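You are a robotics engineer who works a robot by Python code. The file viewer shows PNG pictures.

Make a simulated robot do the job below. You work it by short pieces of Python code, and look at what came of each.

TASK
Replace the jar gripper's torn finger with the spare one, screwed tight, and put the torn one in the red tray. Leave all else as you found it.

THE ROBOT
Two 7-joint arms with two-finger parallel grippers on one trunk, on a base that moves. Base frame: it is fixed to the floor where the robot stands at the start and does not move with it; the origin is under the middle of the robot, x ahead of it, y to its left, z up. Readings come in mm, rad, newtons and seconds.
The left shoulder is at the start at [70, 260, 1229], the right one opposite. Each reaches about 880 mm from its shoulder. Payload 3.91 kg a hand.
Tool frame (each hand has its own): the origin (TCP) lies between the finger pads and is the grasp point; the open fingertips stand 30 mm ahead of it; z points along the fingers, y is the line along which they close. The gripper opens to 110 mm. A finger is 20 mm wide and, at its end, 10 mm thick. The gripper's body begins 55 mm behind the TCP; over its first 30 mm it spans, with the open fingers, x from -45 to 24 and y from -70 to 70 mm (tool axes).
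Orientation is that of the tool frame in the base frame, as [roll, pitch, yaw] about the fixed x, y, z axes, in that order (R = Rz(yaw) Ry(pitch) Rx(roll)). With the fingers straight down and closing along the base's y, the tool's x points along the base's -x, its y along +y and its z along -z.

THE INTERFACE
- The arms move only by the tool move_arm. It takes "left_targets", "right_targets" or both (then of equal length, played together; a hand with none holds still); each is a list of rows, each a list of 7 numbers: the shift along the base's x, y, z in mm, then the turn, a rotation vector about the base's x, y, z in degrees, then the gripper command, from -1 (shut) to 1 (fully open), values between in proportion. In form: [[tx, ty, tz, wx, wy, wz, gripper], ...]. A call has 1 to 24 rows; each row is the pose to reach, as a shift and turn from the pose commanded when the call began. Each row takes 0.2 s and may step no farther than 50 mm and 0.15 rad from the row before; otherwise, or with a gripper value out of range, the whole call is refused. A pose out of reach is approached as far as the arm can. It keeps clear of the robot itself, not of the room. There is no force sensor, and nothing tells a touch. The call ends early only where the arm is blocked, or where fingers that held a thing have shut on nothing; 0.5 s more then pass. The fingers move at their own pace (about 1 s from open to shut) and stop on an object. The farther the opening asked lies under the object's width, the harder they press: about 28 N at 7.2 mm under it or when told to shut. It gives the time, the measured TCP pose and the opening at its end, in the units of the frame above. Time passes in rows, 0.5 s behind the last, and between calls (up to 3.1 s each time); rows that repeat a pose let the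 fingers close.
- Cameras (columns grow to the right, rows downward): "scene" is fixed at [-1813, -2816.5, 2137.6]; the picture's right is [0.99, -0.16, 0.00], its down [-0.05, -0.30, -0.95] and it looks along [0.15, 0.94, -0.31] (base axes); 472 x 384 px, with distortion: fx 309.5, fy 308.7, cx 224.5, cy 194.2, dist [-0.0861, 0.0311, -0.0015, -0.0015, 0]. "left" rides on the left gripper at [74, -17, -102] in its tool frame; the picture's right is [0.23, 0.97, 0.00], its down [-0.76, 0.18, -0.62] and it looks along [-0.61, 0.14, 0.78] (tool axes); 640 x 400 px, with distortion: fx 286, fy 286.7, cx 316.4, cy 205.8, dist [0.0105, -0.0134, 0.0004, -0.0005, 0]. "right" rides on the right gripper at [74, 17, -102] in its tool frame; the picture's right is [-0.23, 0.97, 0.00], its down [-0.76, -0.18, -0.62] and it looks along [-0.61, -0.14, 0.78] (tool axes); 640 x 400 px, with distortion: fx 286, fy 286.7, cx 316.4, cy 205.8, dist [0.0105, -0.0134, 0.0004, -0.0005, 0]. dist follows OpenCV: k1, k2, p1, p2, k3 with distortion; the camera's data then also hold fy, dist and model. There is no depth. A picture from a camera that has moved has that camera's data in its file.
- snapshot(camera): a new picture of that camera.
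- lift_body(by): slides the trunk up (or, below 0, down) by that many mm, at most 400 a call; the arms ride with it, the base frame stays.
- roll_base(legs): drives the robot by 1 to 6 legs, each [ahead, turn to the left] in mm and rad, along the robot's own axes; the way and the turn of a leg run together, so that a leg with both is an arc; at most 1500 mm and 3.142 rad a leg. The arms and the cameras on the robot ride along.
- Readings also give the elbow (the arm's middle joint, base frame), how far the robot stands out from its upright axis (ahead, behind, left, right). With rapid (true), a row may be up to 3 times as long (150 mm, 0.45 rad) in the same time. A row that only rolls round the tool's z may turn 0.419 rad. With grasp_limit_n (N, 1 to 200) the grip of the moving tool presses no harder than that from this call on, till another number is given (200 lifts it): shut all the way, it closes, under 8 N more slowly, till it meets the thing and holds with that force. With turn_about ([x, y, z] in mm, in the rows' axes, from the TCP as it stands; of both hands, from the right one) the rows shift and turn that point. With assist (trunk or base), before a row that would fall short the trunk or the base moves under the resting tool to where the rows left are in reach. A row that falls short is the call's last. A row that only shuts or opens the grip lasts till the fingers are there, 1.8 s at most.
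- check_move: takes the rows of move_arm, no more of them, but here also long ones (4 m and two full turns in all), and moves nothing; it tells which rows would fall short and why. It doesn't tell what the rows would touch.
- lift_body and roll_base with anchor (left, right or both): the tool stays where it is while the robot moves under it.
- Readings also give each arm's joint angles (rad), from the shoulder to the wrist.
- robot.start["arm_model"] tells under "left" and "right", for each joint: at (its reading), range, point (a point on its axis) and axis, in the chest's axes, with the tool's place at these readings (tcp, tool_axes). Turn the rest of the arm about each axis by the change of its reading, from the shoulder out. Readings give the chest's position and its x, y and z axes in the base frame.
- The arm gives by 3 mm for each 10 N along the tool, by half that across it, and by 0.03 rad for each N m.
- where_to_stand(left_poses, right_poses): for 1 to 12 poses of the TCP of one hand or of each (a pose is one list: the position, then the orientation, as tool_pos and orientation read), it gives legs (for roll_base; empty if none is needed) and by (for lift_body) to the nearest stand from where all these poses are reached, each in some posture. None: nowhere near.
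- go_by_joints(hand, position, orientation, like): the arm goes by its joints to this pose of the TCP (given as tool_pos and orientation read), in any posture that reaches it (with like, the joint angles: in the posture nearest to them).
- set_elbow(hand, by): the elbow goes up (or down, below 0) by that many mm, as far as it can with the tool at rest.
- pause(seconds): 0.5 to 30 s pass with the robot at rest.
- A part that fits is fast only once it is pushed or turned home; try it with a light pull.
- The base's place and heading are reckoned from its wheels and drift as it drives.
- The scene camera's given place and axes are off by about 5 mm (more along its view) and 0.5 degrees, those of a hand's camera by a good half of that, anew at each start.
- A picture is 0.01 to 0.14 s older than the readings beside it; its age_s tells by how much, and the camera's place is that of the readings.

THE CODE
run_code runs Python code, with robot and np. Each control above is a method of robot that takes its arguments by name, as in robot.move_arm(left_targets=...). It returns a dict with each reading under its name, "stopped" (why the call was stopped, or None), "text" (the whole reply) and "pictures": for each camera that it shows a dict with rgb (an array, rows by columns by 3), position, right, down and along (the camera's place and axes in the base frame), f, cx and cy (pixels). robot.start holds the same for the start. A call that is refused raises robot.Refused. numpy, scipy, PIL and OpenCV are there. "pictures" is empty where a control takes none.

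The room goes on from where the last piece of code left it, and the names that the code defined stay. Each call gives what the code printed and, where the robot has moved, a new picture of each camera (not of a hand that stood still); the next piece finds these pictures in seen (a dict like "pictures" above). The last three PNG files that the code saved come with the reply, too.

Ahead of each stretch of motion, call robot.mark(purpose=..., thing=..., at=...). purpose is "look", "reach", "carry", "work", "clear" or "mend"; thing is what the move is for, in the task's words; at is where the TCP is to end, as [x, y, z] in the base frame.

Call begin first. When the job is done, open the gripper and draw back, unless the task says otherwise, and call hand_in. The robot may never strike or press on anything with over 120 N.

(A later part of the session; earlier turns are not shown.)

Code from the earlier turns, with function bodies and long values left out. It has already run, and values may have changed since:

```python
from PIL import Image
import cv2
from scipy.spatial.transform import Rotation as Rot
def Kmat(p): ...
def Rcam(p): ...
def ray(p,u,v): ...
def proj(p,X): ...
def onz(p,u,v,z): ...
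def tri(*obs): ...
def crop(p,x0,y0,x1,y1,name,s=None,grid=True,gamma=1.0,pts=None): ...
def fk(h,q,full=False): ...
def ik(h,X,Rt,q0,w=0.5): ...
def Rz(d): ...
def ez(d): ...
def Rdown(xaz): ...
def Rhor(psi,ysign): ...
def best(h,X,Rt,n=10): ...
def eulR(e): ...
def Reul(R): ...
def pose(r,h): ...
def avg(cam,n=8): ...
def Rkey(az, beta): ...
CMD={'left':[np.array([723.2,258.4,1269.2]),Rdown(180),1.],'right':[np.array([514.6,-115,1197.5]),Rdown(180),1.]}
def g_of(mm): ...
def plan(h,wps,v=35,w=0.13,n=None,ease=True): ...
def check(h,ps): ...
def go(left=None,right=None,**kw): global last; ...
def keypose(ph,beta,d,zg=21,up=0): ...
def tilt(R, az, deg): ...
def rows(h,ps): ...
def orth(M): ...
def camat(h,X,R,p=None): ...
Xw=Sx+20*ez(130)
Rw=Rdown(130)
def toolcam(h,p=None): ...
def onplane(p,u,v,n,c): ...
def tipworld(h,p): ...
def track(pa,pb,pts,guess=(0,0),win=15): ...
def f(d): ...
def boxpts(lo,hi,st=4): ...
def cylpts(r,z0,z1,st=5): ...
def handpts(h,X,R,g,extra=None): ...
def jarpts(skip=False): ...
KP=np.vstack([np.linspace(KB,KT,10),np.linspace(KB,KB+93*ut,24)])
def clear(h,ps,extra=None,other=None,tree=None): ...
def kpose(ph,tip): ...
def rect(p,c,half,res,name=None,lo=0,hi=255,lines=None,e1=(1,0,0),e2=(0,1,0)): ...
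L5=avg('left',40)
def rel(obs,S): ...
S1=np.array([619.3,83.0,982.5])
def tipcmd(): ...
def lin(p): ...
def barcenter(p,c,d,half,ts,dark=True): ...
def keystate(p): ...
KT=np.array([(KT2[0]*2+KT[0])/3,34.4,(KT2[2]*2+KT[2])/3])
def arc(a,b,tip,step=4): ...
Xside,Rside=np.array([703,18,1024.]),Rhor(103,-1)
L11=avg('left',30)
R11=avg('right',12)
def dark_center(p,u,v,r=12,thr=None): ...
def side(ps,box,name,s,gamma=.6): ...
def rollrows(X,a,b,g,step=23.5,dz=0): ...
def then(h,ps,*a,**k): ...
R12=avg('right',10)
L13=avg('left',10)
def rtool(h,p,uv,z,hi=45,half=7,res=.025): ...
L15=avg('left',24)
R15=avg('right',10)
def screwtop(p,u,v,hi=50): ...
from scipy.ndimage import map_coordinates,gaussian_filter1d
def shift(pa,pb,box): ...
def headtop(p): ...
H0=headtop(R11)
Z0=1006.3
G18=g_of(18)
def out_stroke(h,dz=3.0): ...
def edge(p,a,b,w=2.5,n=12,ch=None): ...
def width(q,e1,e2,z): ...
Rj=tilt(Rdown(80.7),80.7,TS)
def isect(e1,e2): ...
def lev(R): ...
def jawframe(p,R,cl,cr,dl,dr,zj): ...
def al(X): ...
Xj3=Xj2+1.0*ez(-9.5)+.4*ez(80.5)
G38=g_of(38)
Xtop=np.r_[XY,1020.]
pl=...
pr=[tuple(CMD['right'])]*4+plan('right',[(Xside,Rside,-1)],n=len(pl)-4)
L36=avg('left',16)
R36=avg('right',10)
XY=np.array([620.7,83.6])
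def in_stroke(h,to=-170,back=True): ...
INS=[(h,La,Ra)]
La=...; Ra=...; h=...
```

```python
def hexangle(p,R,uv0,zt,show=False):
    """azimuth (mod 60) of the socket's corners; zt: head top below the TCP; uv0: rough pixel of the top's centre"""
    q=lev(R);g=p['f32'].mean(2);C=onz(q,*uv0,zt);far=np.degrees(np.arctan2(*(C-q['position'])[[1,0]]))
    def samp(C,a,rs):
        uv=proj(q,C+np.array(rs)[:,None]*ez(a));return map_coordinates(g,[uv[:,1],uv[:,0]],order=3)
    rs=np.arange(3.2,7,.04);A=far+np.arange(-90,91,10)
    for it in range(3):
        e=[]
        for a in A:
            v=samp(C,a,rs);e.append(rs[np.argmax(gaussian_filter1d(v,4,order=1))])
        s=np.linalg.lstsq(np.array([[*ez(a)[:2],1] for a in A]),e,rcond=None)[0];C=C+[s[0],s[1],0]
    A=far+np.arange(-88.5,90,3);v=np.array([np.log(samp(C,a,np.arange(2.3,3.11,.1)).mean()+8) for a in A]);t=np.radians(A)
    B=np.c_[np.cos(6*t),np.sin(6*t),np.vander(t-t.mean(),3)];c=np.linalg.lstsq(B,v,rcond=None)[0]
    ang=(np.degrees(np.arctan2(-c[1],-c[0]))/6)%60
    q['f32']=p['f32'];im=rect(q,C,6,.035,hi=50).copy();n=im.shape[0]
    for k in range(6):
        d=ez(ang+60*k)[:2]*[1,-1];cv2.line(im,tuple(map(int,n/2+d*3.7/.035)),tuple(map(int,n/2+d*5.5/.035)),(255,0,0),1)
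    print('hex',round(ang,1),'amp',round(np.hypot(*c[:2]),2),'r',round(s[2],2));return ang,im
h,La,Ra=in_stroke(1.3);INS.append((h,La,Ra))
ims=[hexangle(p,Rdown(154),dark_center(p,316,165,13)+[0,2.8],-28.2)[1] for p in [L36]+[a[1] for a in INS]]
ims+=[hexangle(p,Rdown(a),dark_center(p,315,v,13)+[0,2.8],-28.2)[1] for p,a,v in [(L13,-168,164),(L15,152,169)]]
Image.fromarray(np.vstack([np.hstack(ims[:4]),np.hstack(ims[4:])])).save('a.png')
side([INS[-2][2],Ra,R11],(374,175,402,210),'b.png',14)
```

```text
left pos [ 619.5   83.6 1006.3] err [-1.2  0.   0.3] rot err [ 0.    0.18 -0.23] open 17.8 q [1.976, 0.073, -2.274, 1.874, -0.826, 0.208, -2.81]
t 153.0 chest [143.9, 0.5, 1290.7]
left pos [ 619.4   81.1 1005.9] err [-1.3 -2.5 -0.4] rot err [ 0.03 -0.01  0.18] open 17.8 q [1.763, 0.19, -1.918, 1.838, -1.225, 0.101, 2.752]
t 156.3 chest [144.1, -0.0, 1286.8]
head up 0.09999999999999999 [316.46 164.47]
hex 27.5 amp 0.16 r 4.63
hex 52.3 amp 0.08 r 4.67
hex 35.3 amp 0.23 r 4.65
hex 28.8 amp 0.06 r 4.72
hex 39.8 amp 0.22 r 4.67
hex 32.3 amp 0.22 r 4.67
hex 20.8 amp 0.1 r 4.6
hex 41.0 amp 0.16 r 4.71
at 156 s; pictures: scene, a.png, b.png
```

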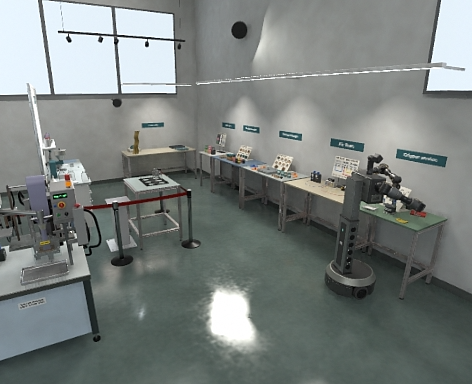

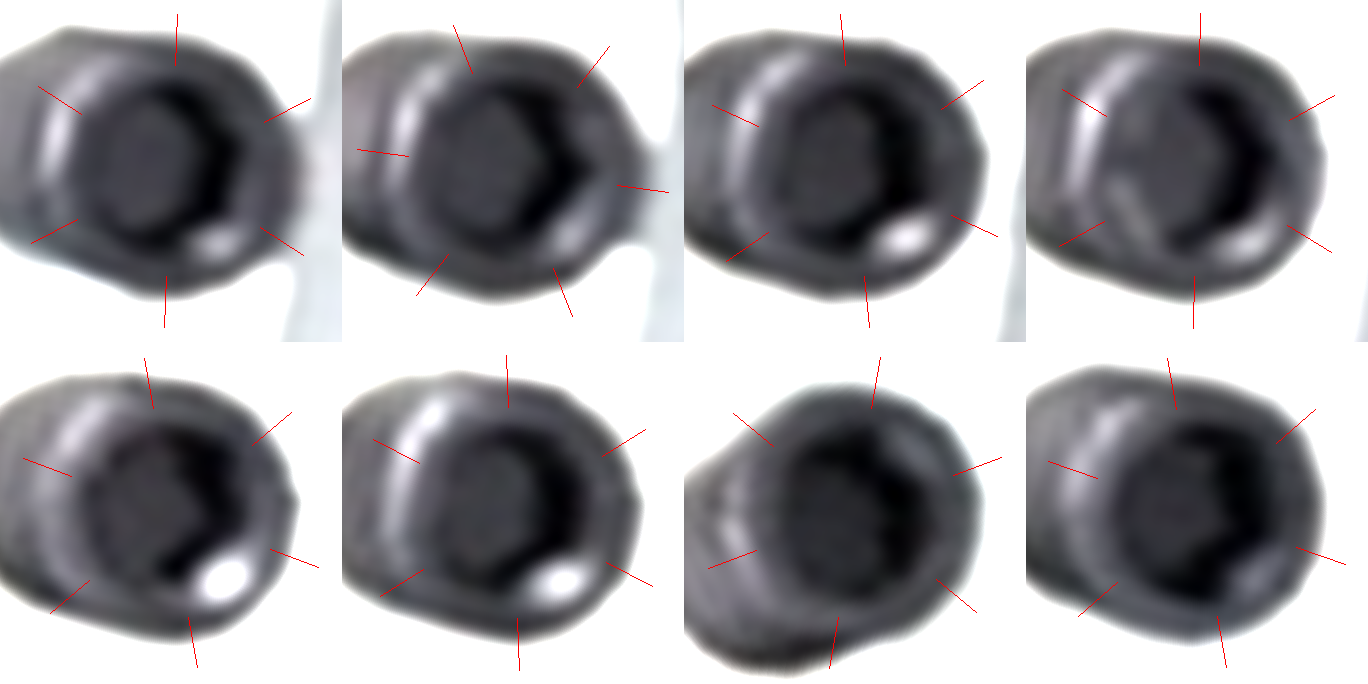

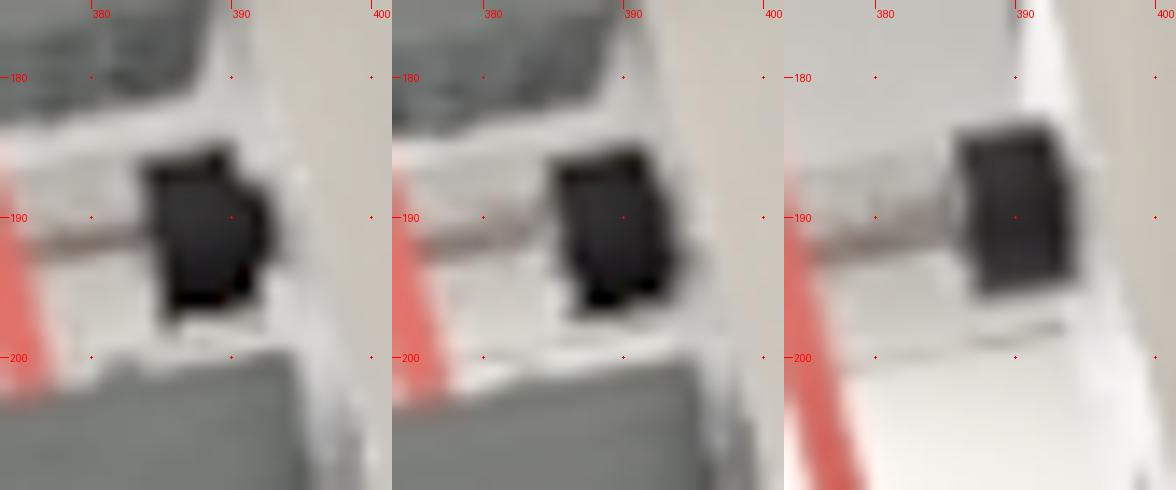

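```python
in_stroke(0.3,to=-56,back=False)
go(left=rollrows(np.r_[XY,1006.5],-56,154,G18,dz=1))
L37=avg('left',30);R37=avg('right',8);print(headtop(R37)-H0)
ims=[hexangle(p,Rdown(154),dark_center(p,316,165,13)+[0,2.8],zt)[1] for p,zt in [(L36,-28.2),(INS[-1][1],-28.2),(L37,-29.8)]]
Image.fromarray(np.hstack(ims)).resize((1539,513)).save('a.png')
side([INS[-1][2],R37,R11],(374,175,402,210),'b.png',14);side([L15,L37],(205,115,375,215),'c.png',4,.7)
```

```text
left pos [ 619.3   80.9 1006.3] err [-1.4 -2.7  0.3] rot err [ 0.16  0.28 -0.26] open 18.7 q [1.955, 0.087, -2.236, 1.869, -0.873, 0.201, -0.829]
t 159.2 chest [145.5, 0.2, 1288.7]
left pos [ 620.4   82.2 1007.9] err [-0.3 -1.4  0.4] rot err [ 0.08 -0.17  0.18] open 18.7 q [1.758, 0.192, -1.911, 1.838, -1.232, 0.096, 2.751]
t 161.5 chest [145.7, 0.4, 1288.6]
-0.6
hex 27.5 amp 0.16 r 4.63
hex 32.3 amp 0.22 r 4.67
hex 10.9 amp 0.02 r 4.67
at 161 s; pictures: scene, a.png, b.png, c.png
```

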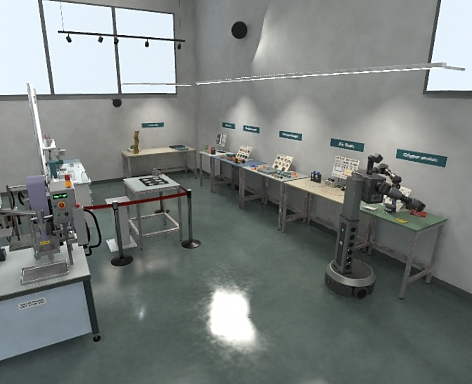

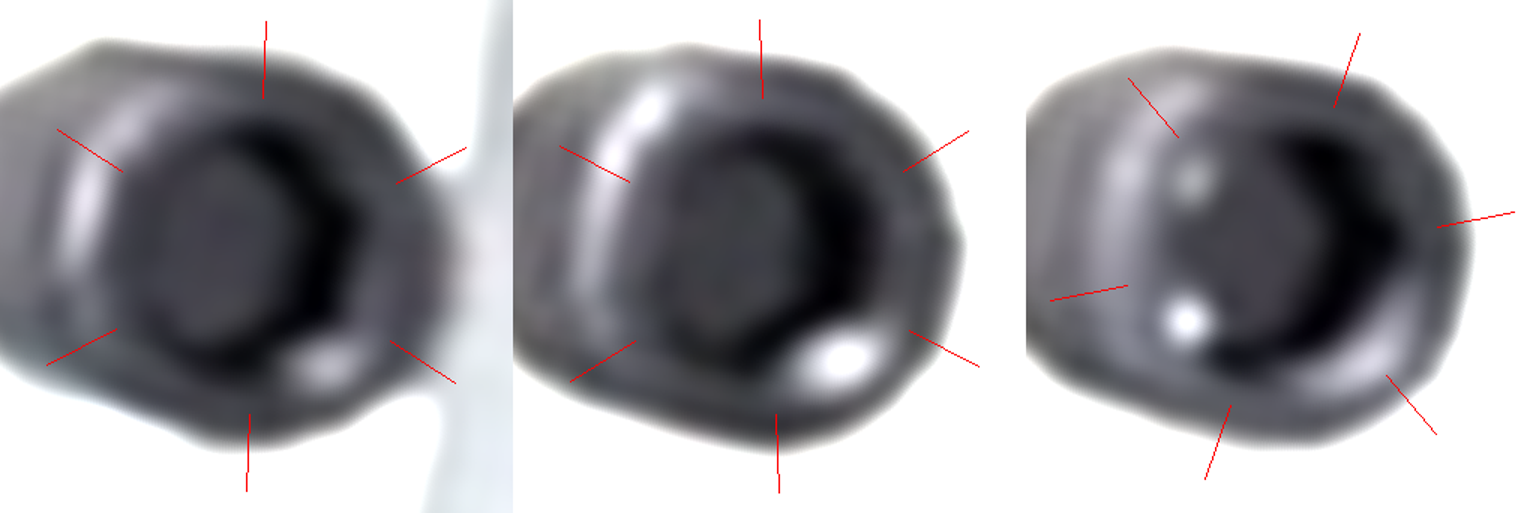

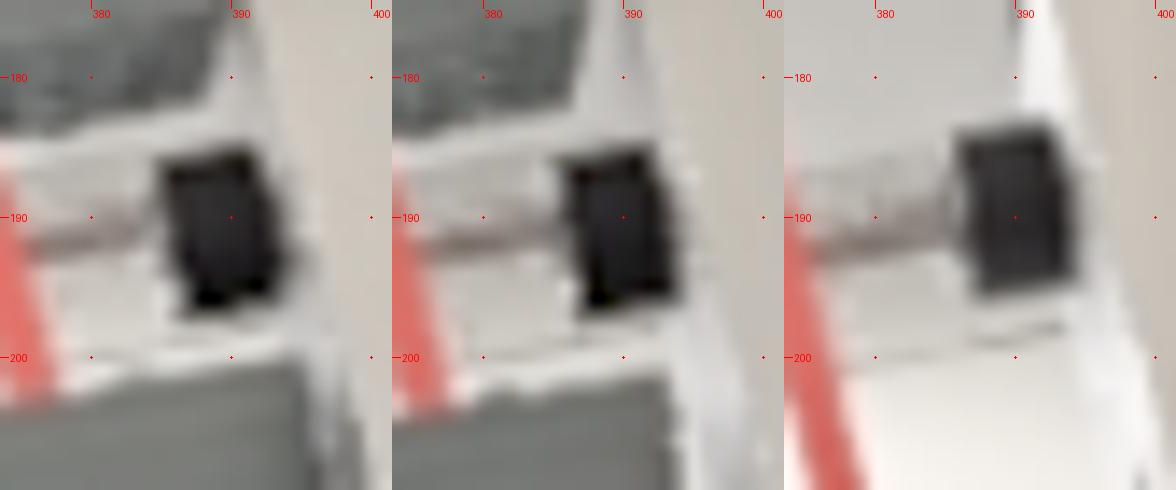

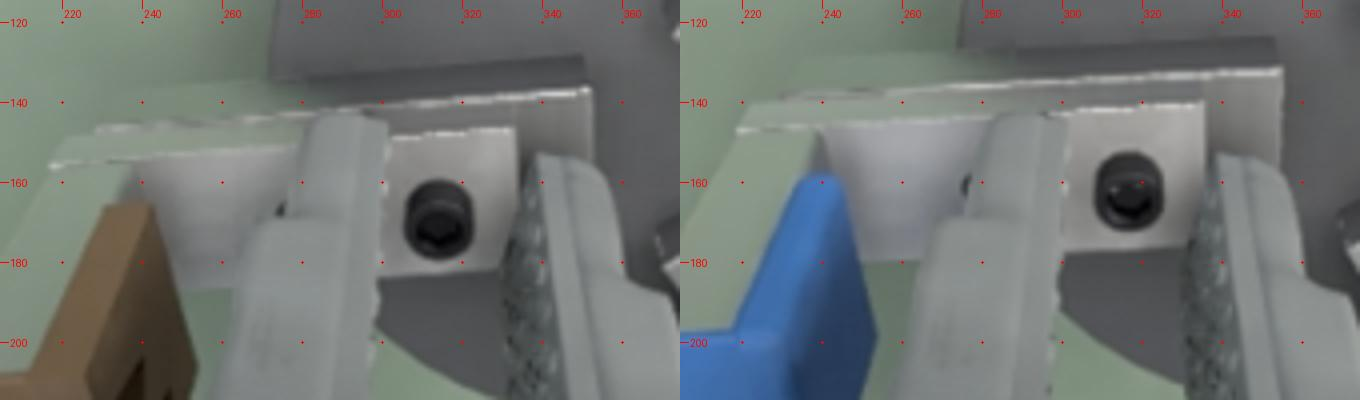

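```python
side([R11,R37],(350,205,390,240),'c.png',10)
nk=np.array([np.sin(np.radians(15)),0,np.cos(np.radians(15))])
KT0=np.array([-50.3,34.4,37.2])
def setkey(roll,shiftn):
    global KT,RKc
    KT=KT0-shiftn*nk;RKc=Rot.from_rotvec(np.cross([0,1,0],-nk)*roll,degrees=True).as_matrix()
def kpose(ph,tip):
    R=Rhor(ph+105,-1)@RKc.T;return np.array(tip)-R@KT,R
setkey(5.5,4.3);print(RKc@[0,1,0])
STOP=np.array([621.2,83.8,979.6])
Xl=CMD['left'][0]
pl=plan('left',[(Xl+[-1,2,16],Rdown(148),g_of(22)),(Xw,Rw,g_of(60))],v=14)
pr=[tuple(CMD['right'])]*2+plan('right',[(*kpose(3,STOP+[8,-6,12]),-1),(*kpose(3,STOP+[0,0,8]),-1)],v=12)
clear('left',pl,None,pr);clear('right',pr,KP,pl)
robot.mark(purpose='carry',thing='hex key',at=list(map(float,pr[-1][0])))
r=go(left=pl,right=pr)
L38=avg('left',20);R38=avg('right',12)
crop(R38,350,195,430,245,'b.png',s=14,gamma=.6);crop(L38,285,145,335,205,'a.png',s=16,gamma=.5)
```

```text
[-0.02  1.   -0.09]
left clearance jar/table/other hand
[[ 10   9   7  16  23]
 [126 136 143 147 148]
 [ 43  52  57  57  54]]
right clearance jar/table/other hand
[[14 14 13 16 18 19 18 15]
 [95 95 93 90 87 84 81 79]
 [27 31 34 40 40 34 27 24]]
left pos [ 607.2   96.7 1037.6] err [-0.24 -1.52  0.6 ] rot err [-0.06  0.07 -0.11] open 60.2 q [1.848, 0.236, -1.922, 1.943, -1.21, 0.15, 2.382]
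right pos [ 677.8   66.3 1020.4] err [-2.68  1.25  0.34] rot err [-0.04  0.34 -0.23] open 4.3 q [1.061, 0.264, -1.478, 1.134, -0.276, 1.005, -0.686]
t 163.5 chest [144.9, -0.4, 1287.3]
at 163 s; pictures: scene, right, left, c.png, b.png, a.png
```

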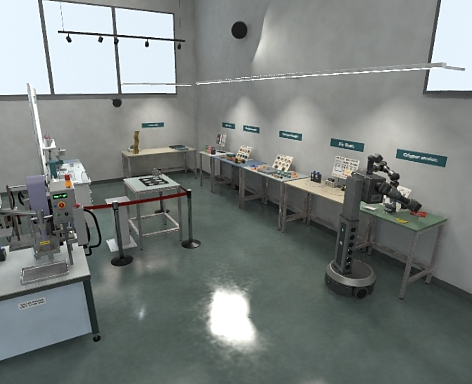

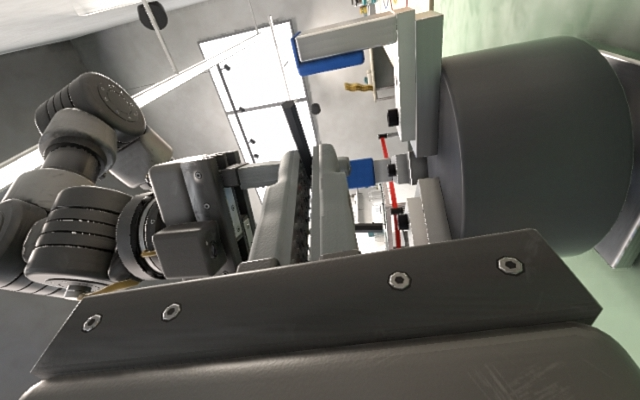

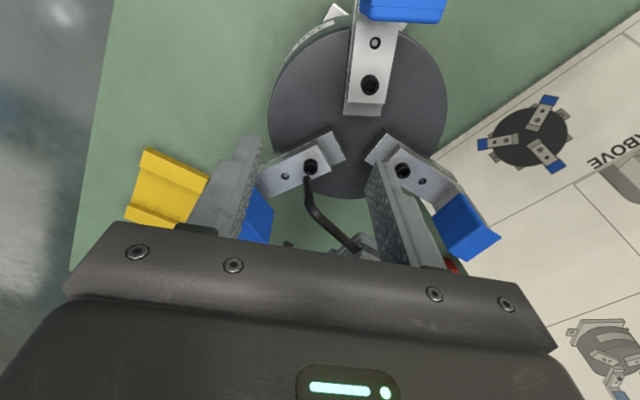

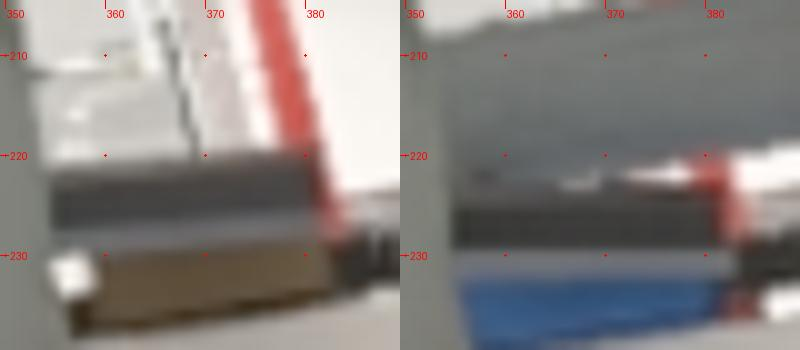

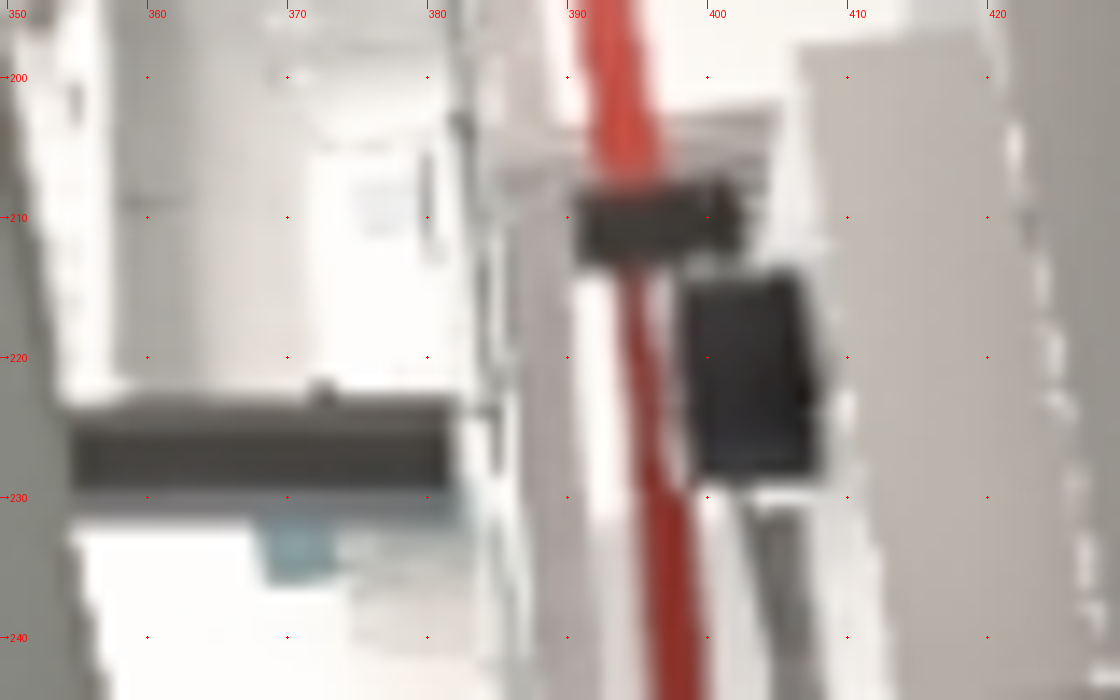

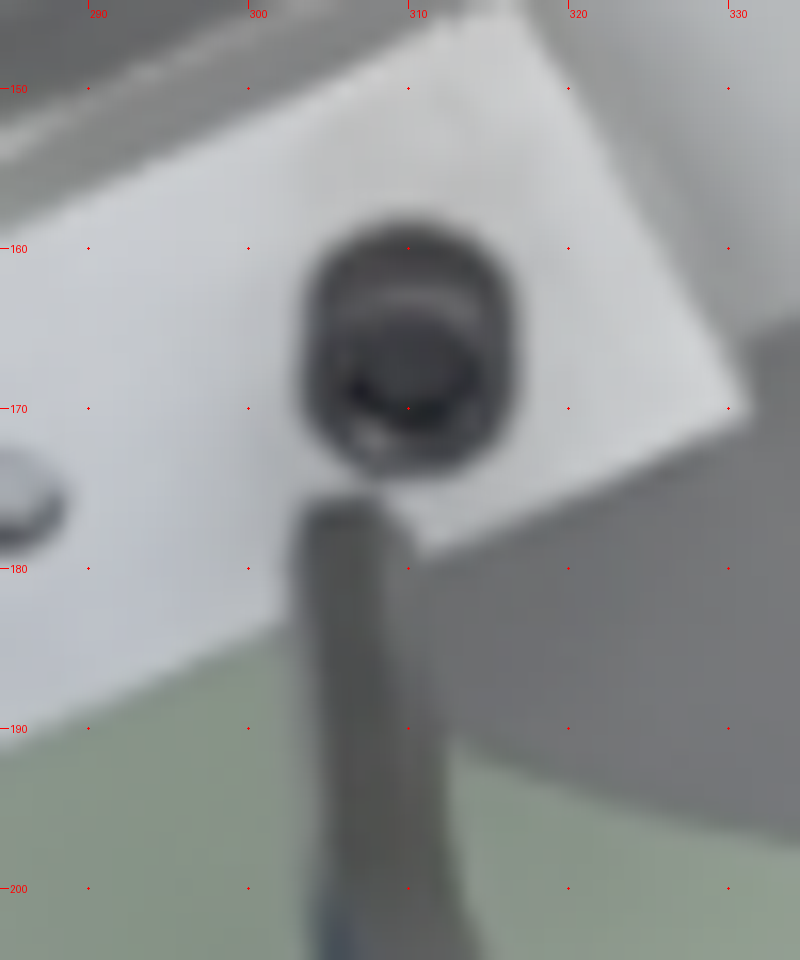

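```python
c=dark_center(L38,310,166,9);print(c)
D,e=rel([(L38,(310.0,166.2),-3,(306.6,179.0)),(R38,(398.2,221.6),0,(382.0,227.3))],S1);print(D,e)
Image.fromarray(np.hstack([rect(p,onz(p,*cc,979.5)+[0,0,3],7,.03,hi=60) for p,cc in ((L5,(310.9,165.2)),(L11,(310.1,165.4)),(L38,(310,166.2)))])).save('c.png')
t0=tipcmd()-D;told=KT.copy();Rold=CMD['right'][1]
setkey(9.7,7.0);t0=t0+Rold@(KT-told)+[-1.0,.5,0];print(t0)
r=go(right=plan('right',[(*kpose(3,t0+[0,0,4.5]),-1)],n=4))
L39=avg('left',12);R39=avg('right',12)
crop(R39,350,195,430,245,'b.png',s=14,gamma=.6);crop(L39,285,145,335,205,'a.png',s=16,gamma=.5)
```

```text
[310.04 166.5 ]
[-0.18 -2.55 10.05] [-0.46  0.09  0.02 -0.47]
[620.52  84.17 977.29]
right pos [ 679.1   66.  1013.6] err [-0.68  0.24  0.58] rot err [-0.07  0.07 -0.04] open 4.3 q [1.023, 0.236, -1.464, 1.068, -0.239, 1.084, -0.714]
t 164.6 chest [144.9, -0.4, 1287.3]
at 165 s; pictures: scene, right, c.png, b.png, a.png
```

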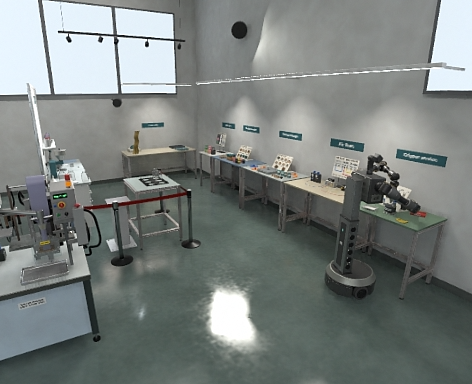

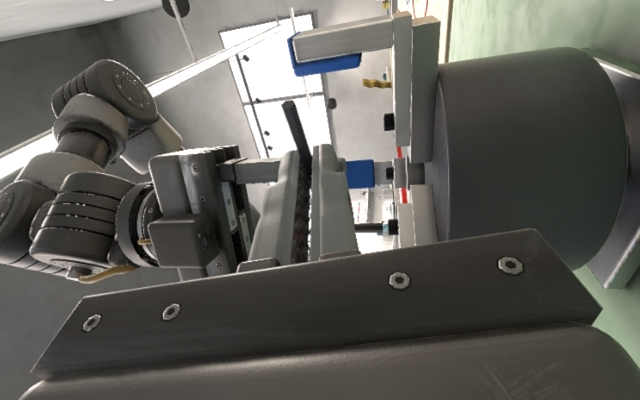

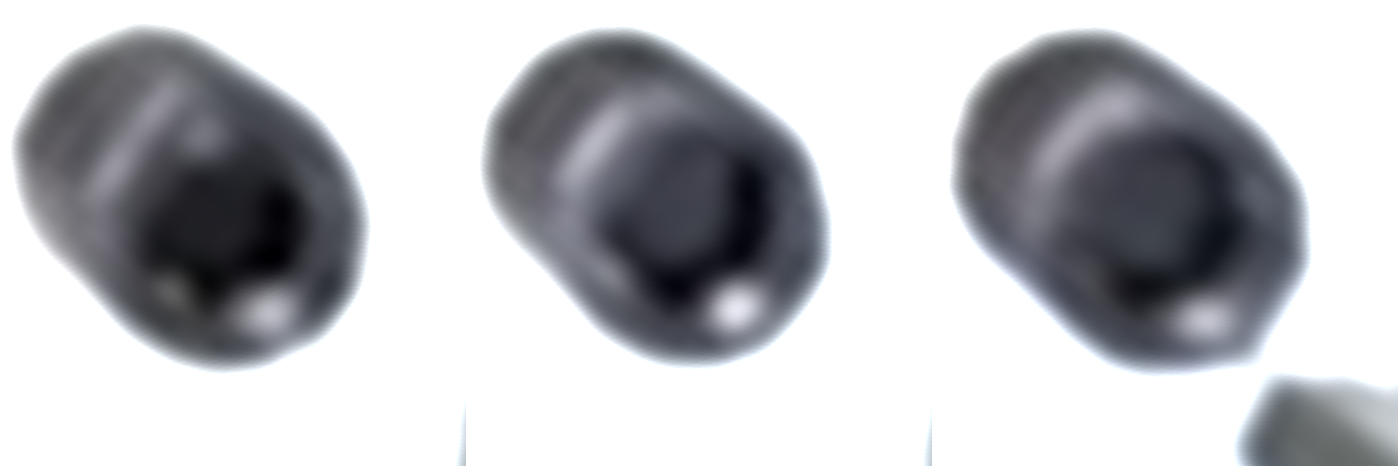

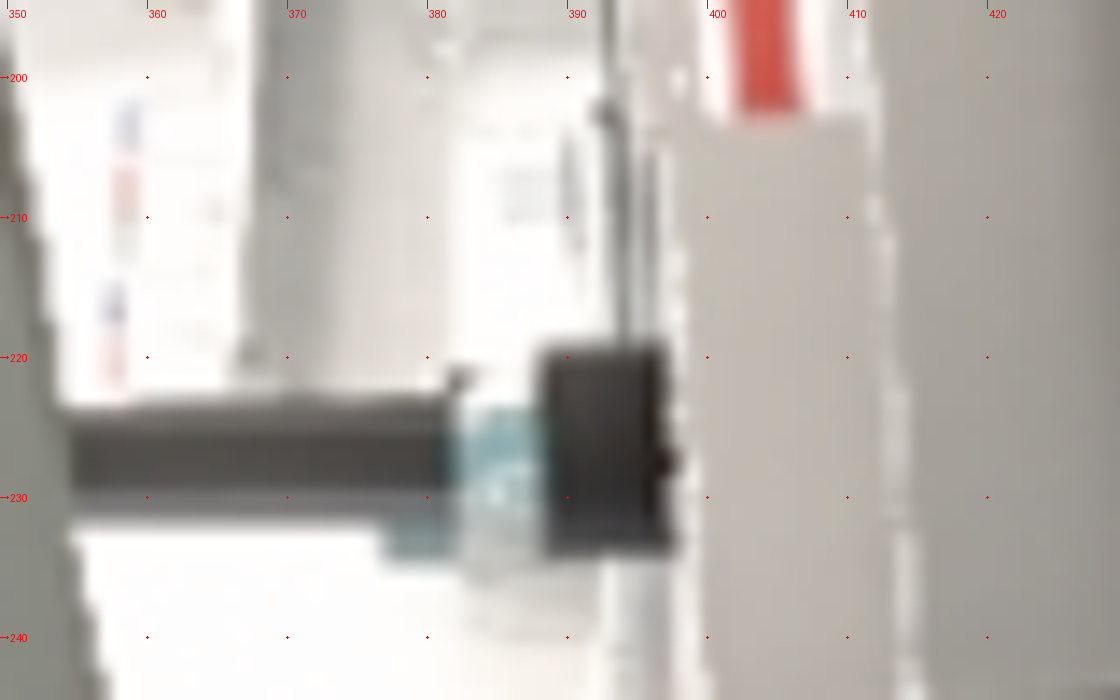

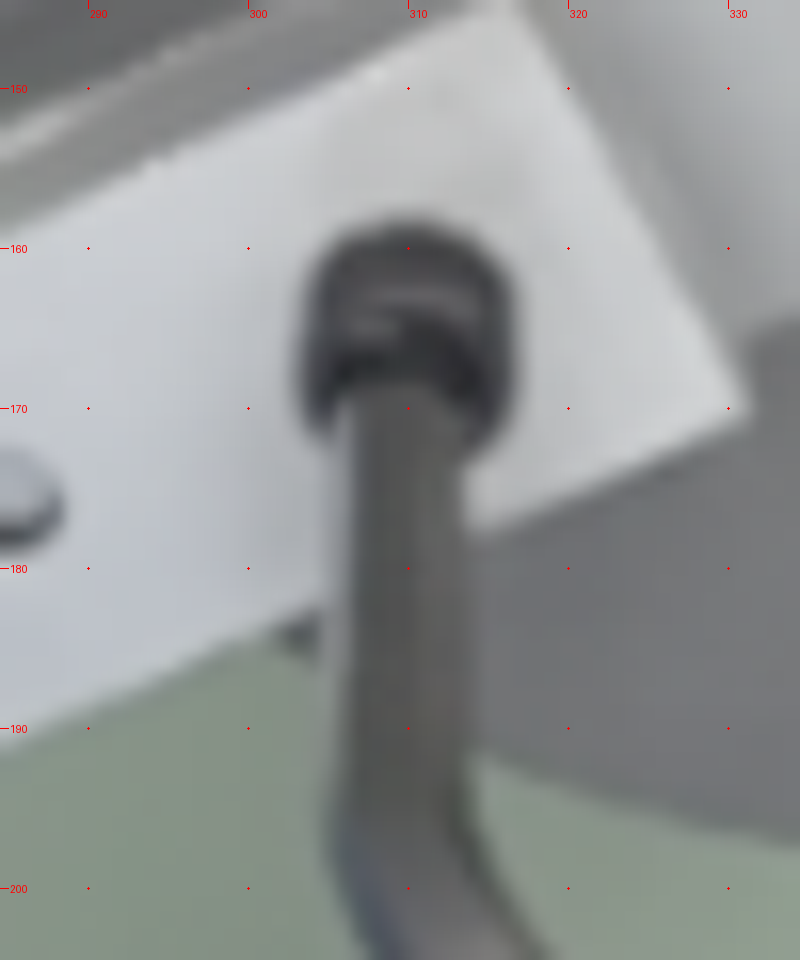

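```python
D,e=rel([(L39,(309.9,166.2),-3,(309.3,171.9)),(R39,(388.1,226.5),0,(381.9,227.3))],S1);print(D,e)
assert np.hypot(*D[:2])<1.2
t0=tipcmd()-D
Xb=kpose(3,t0+[0,0,-4.7])[0]
robot.mark(purpose='work',thing='hex key into the screw',at=list(map(float,Xb)))
r=go(right=[(*kpose(3,t0+[0,0,z]),-1) for z in (2.5,1,-.5,-2,-3.5,-4.7)])
L40=avg('left',8);R40=avg('right',10)
crop(R40,350,195,430,245,'b.png',s=14,gamma=.6);crop(L40,285,145,335,205,'a.png',s=14,gamma=.5)
```

```text
[-0.09 -0.33  3.77] [-0.11  0.02  0.01 -0.11]
right pos [ 679.    66.1 1006.5] err [-0.87  0.01  1.95] rot err [ 0.02  0.16 -0.09] open 4.3 q [1.016, 0.225, -1.471, 1.038, -0.234, 1.103, -0.719]
t 166.0 chest [144.5, -0.5, 1287.4]
at 166 s; pictures: scene, right, b.png, a.png
```

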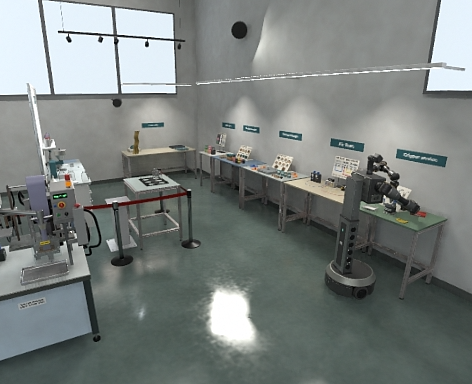

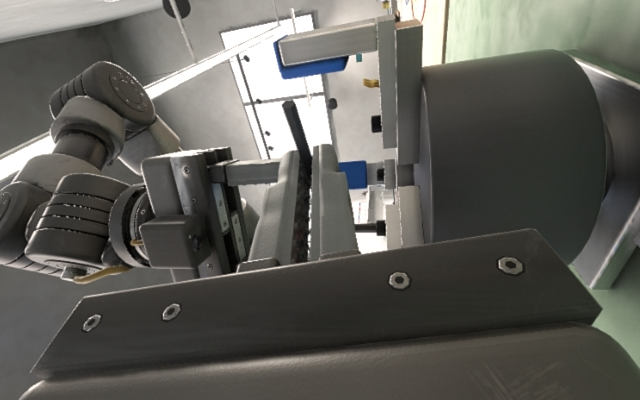

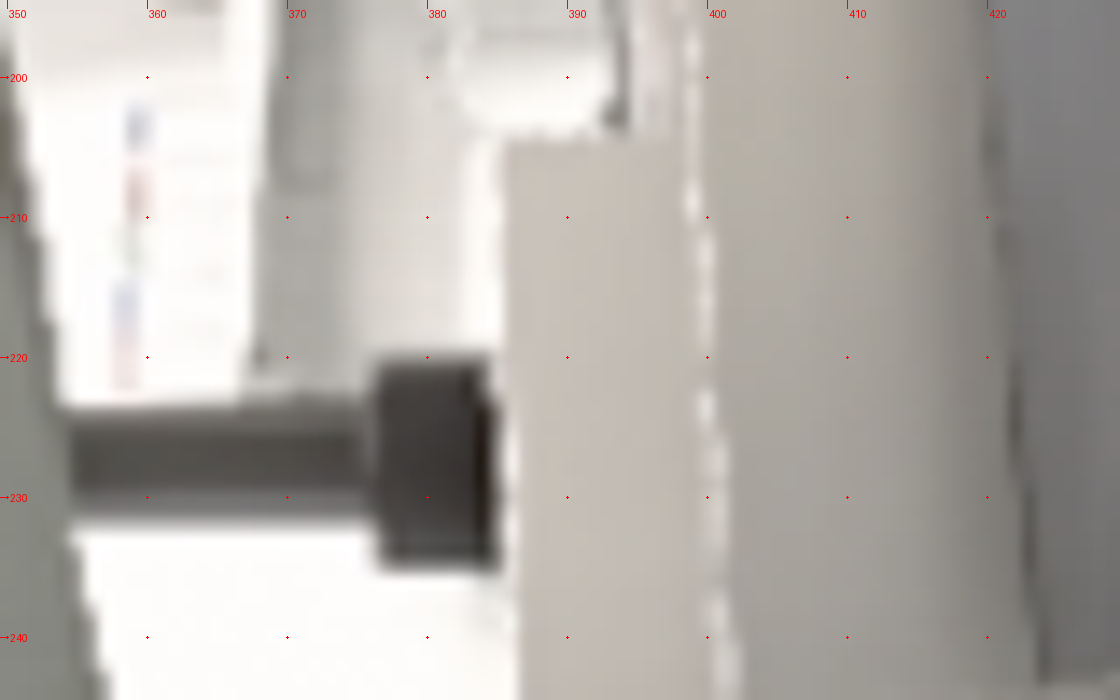

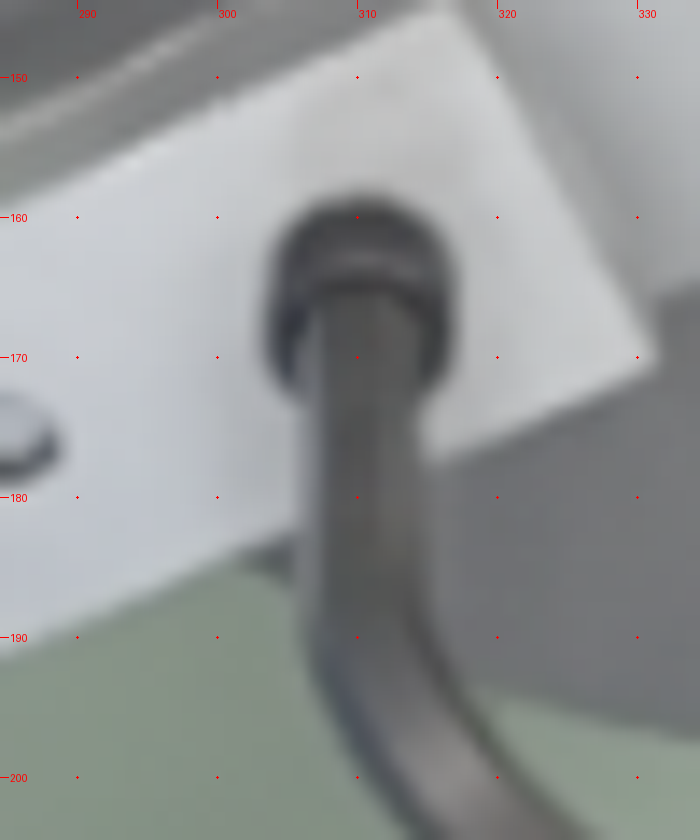

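```python
def keyang(p,ph):
    sh=shift(L38,p,(325,60,400,160));q=dict(L38);q['f32']=cv2.warpAffine(p['f32'],np.float32([[1,0,-sh[0]],[0,1,-sh[1]]]),(640,400),flags=cv2.INTER_CUBIC)
    C=onz(L38,310,166.2,974)+[0,0,33.4];res=.1;im=rect(q,C+[22,-8,0],36,res,hi=190).copy()
    px=lambda X:(int((X[0]-C[0]-22+36)/res),int((36-(X[1]-C[1]+8))/res))
    for r_ in range(0,56,5): cv2.circle(im,px(C+r_*ez(ph)),2,(255,0,0),-1)
    return im
tin=t0+[0,0,-4.9]
pr=arc(3,-15,tin,3)
robot.mark(purpose='work',thing='screw',at=list(map(float,pr[-1][0])))
r=go(right=pr)
L41=avg('left',8);R41=avg('right',10)
Image.fromarray(np.hstack([keyang(L40,3),keyang(L41,-15)])).save('a.png');side([R40,R41],(270,90,400,245),'b.png',6)
```

```text
right pos [ 671.1   50.7 1006.1] err [-0.19  2.02  1.75] rot err [0.3  0.21 0.27] open 4.3 q [0.845, 0.386, -1.328, 1.391, -0.117, 0.679, -0.731]
t 167.5 chest [144.4, -0.5, 1287.3]
at 168 s; pictures: scene, right, a.png, b.png
```

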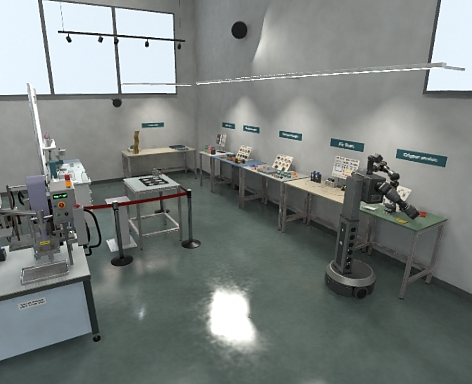

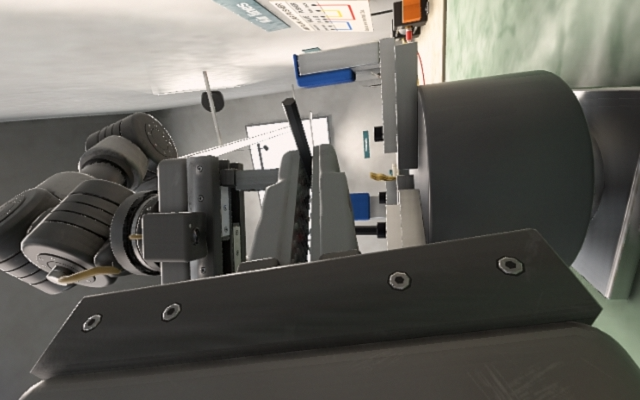

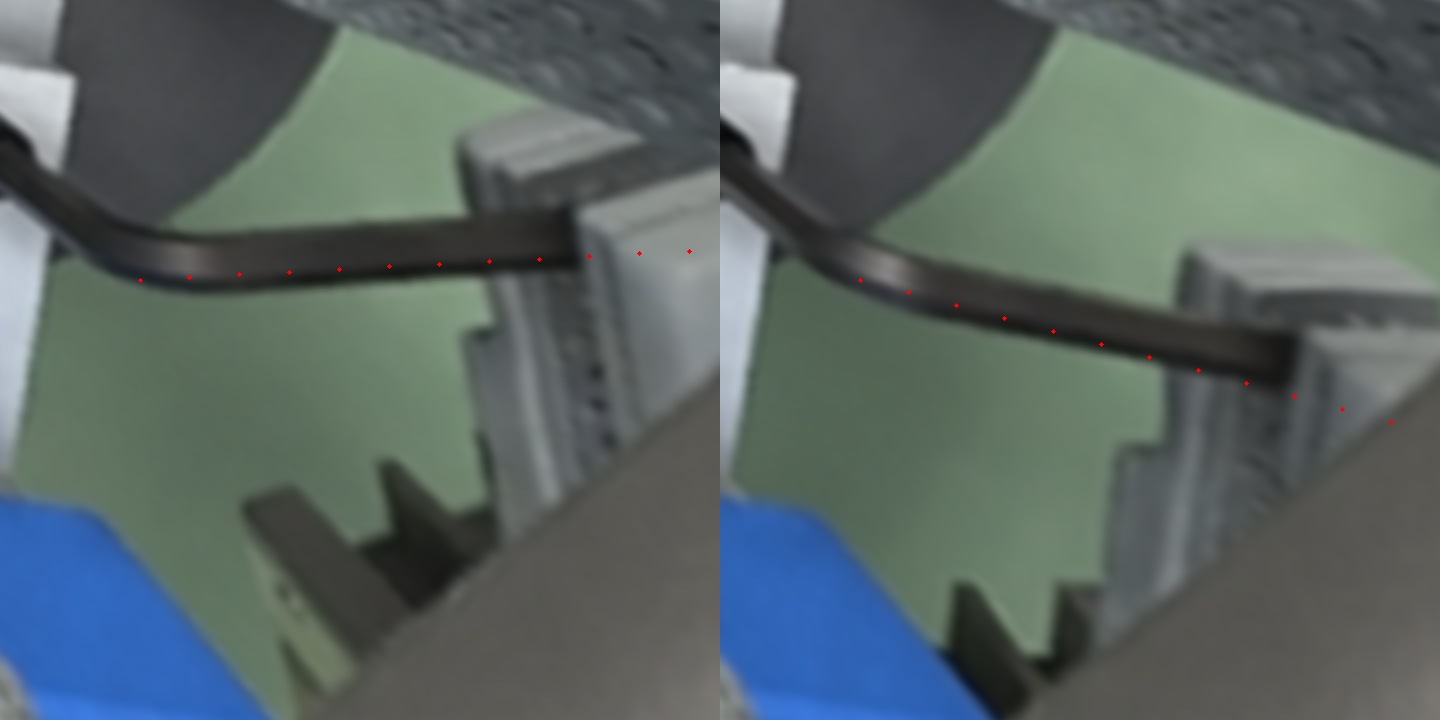

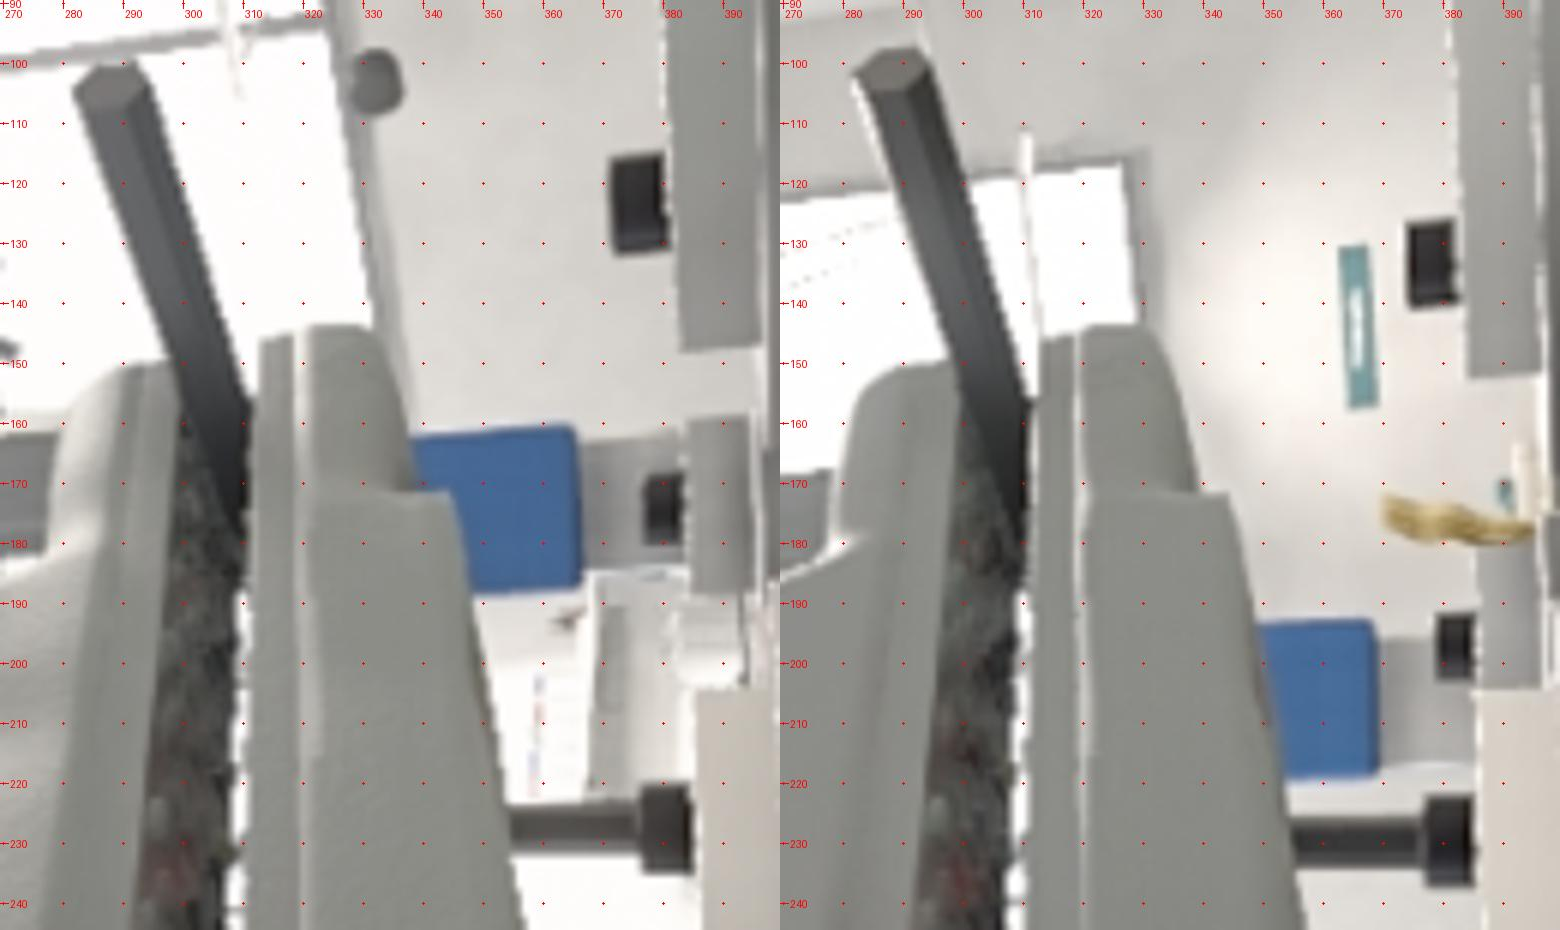

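```python
def keydir(p,ph):
    sh=shift(L38,p,(325,60,400,160));C=onz(L38,310,166.2,974)+[0,0,31];g=p['f32'].mean(2);s=np.arange(-6,6,.05);P=[]
    for r_ in np.arange(13,31,2.):
        uv=proj(L38,C+r_*ez(ph)+s[:,None]*ez(ph+90))+sh;v=gaussian_filter1d(map_coordinates(g,[uv[:,1],uv[:,0]],order=3),4,order=1);P.append((r_,s[np.argmin(v)],s[np.argmax(v)]))
    P=np.array(P);c=np.polyfit(P[:,0],P[:,1:].mean(1),1);print('key at',round(ph+np.degrees(np.arctan(c[0])),1),'bend offset',round(c[1],2),'width',round((P[:,2]-P[:,1]).mean(),2))
keydir(L40,3);keydir(L41,-13)
r=go(right=arc(-15,-19,tin,2))
L42=avg('left',8);R42=avg('right',10);keydir(L42,-15)
side([R41,R42],(270,90,400,245),'b.png',6)
```

```text
key at 4.1 bend offset -0.17 width 6.24
key at -11.8 bend offset -0.19 width 5.72
right pos [ 668.5   47.3 1005.4] err [-0.16  2.07  1.05] rot err [ 0.49  0.23 -0.07] open 4.3 q [0.801, 0.412, -1.306, 1.463, -0.077, 0.586, -0.742]
t 168.2 chest [144.8, -0.3, 1287.3]
key at -16.2 bend offset -0.28 width 5.52
at 168 s; pictures: scene, right, b.png
```

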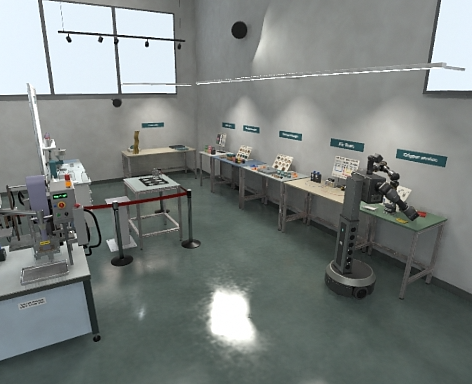

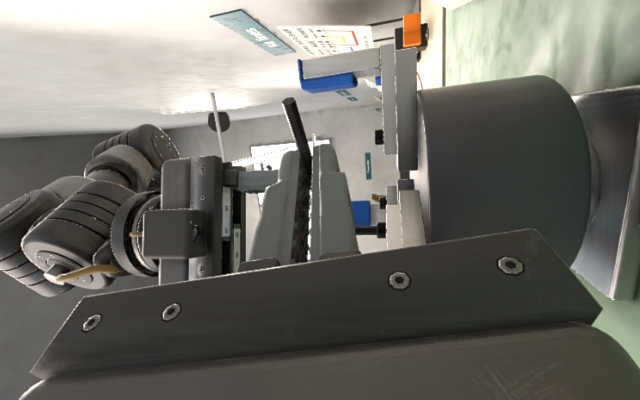

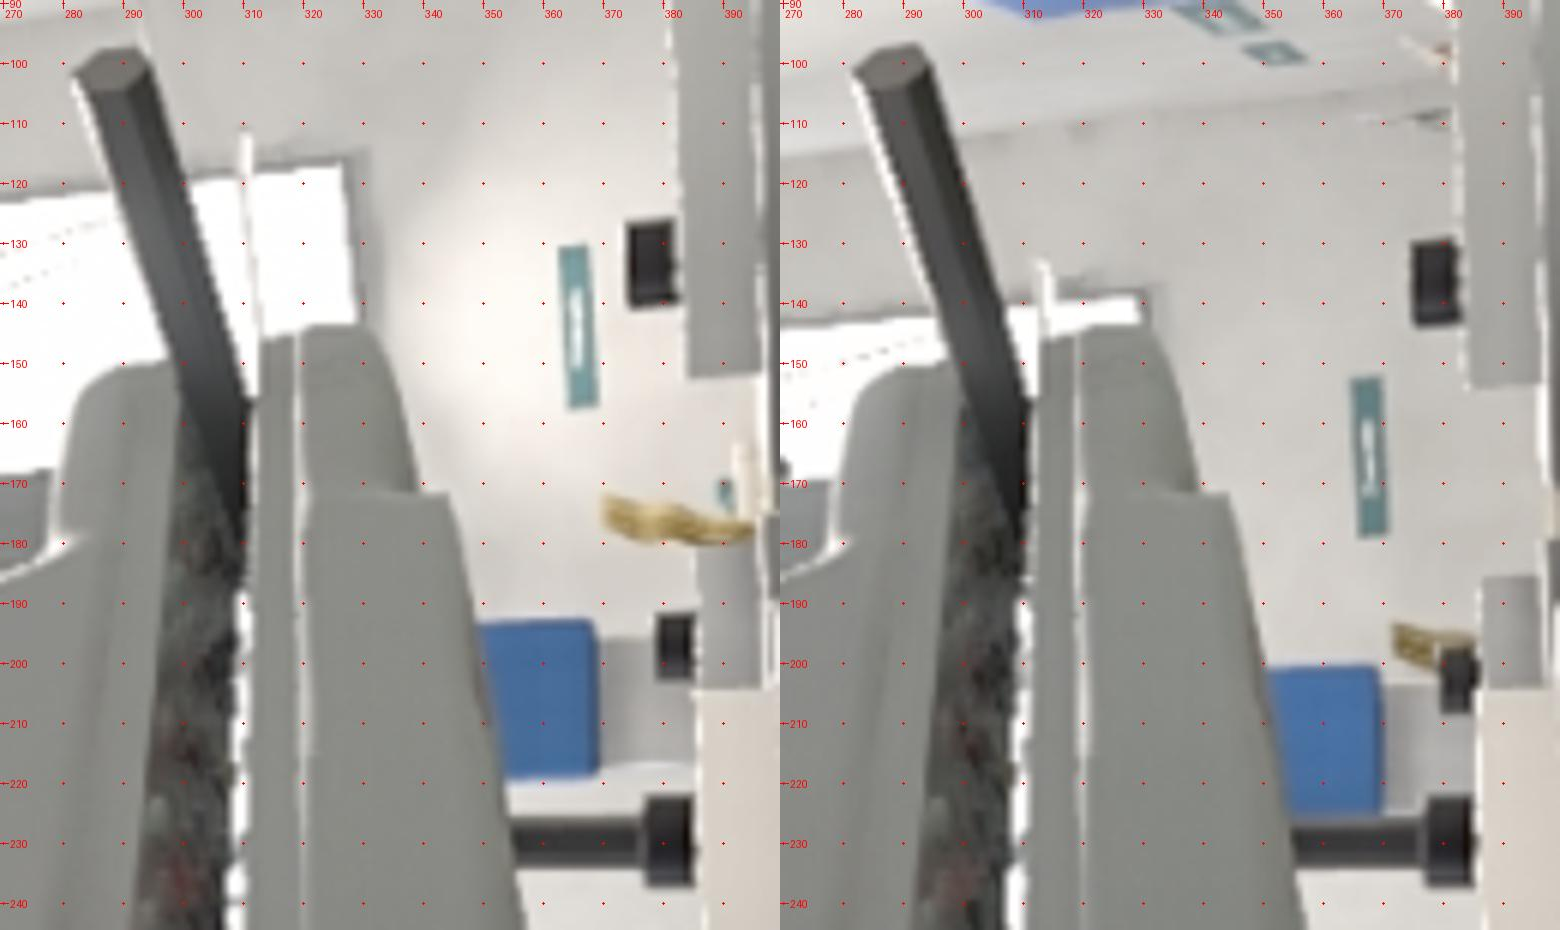

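```python
r=go(right=arc(-19,-27,tin,2))
L43=avg('left',8);R43=avg('right',10);keydir(L43,-23)
side([R42,R43],(270,90,400,245),'b.png',6);Image.fromarray(keyang(L43,-27)).save('a.png')
```

```text
right pos [ 664.9   41.1 1006. ] err [2.17 2.17 1.65] rot err [0.18 0.23 0.12] open 4.3 q [0.73, 0.45, -1.276, 1.587, -0.007, 0.408, -0.775]
t 169.5 chest [143.6, 0.9, 1287.9]
key at -22.3 bend offset -0.46 width 5.24
at 169 s; pictures: scene, right, b.png, a.png
```

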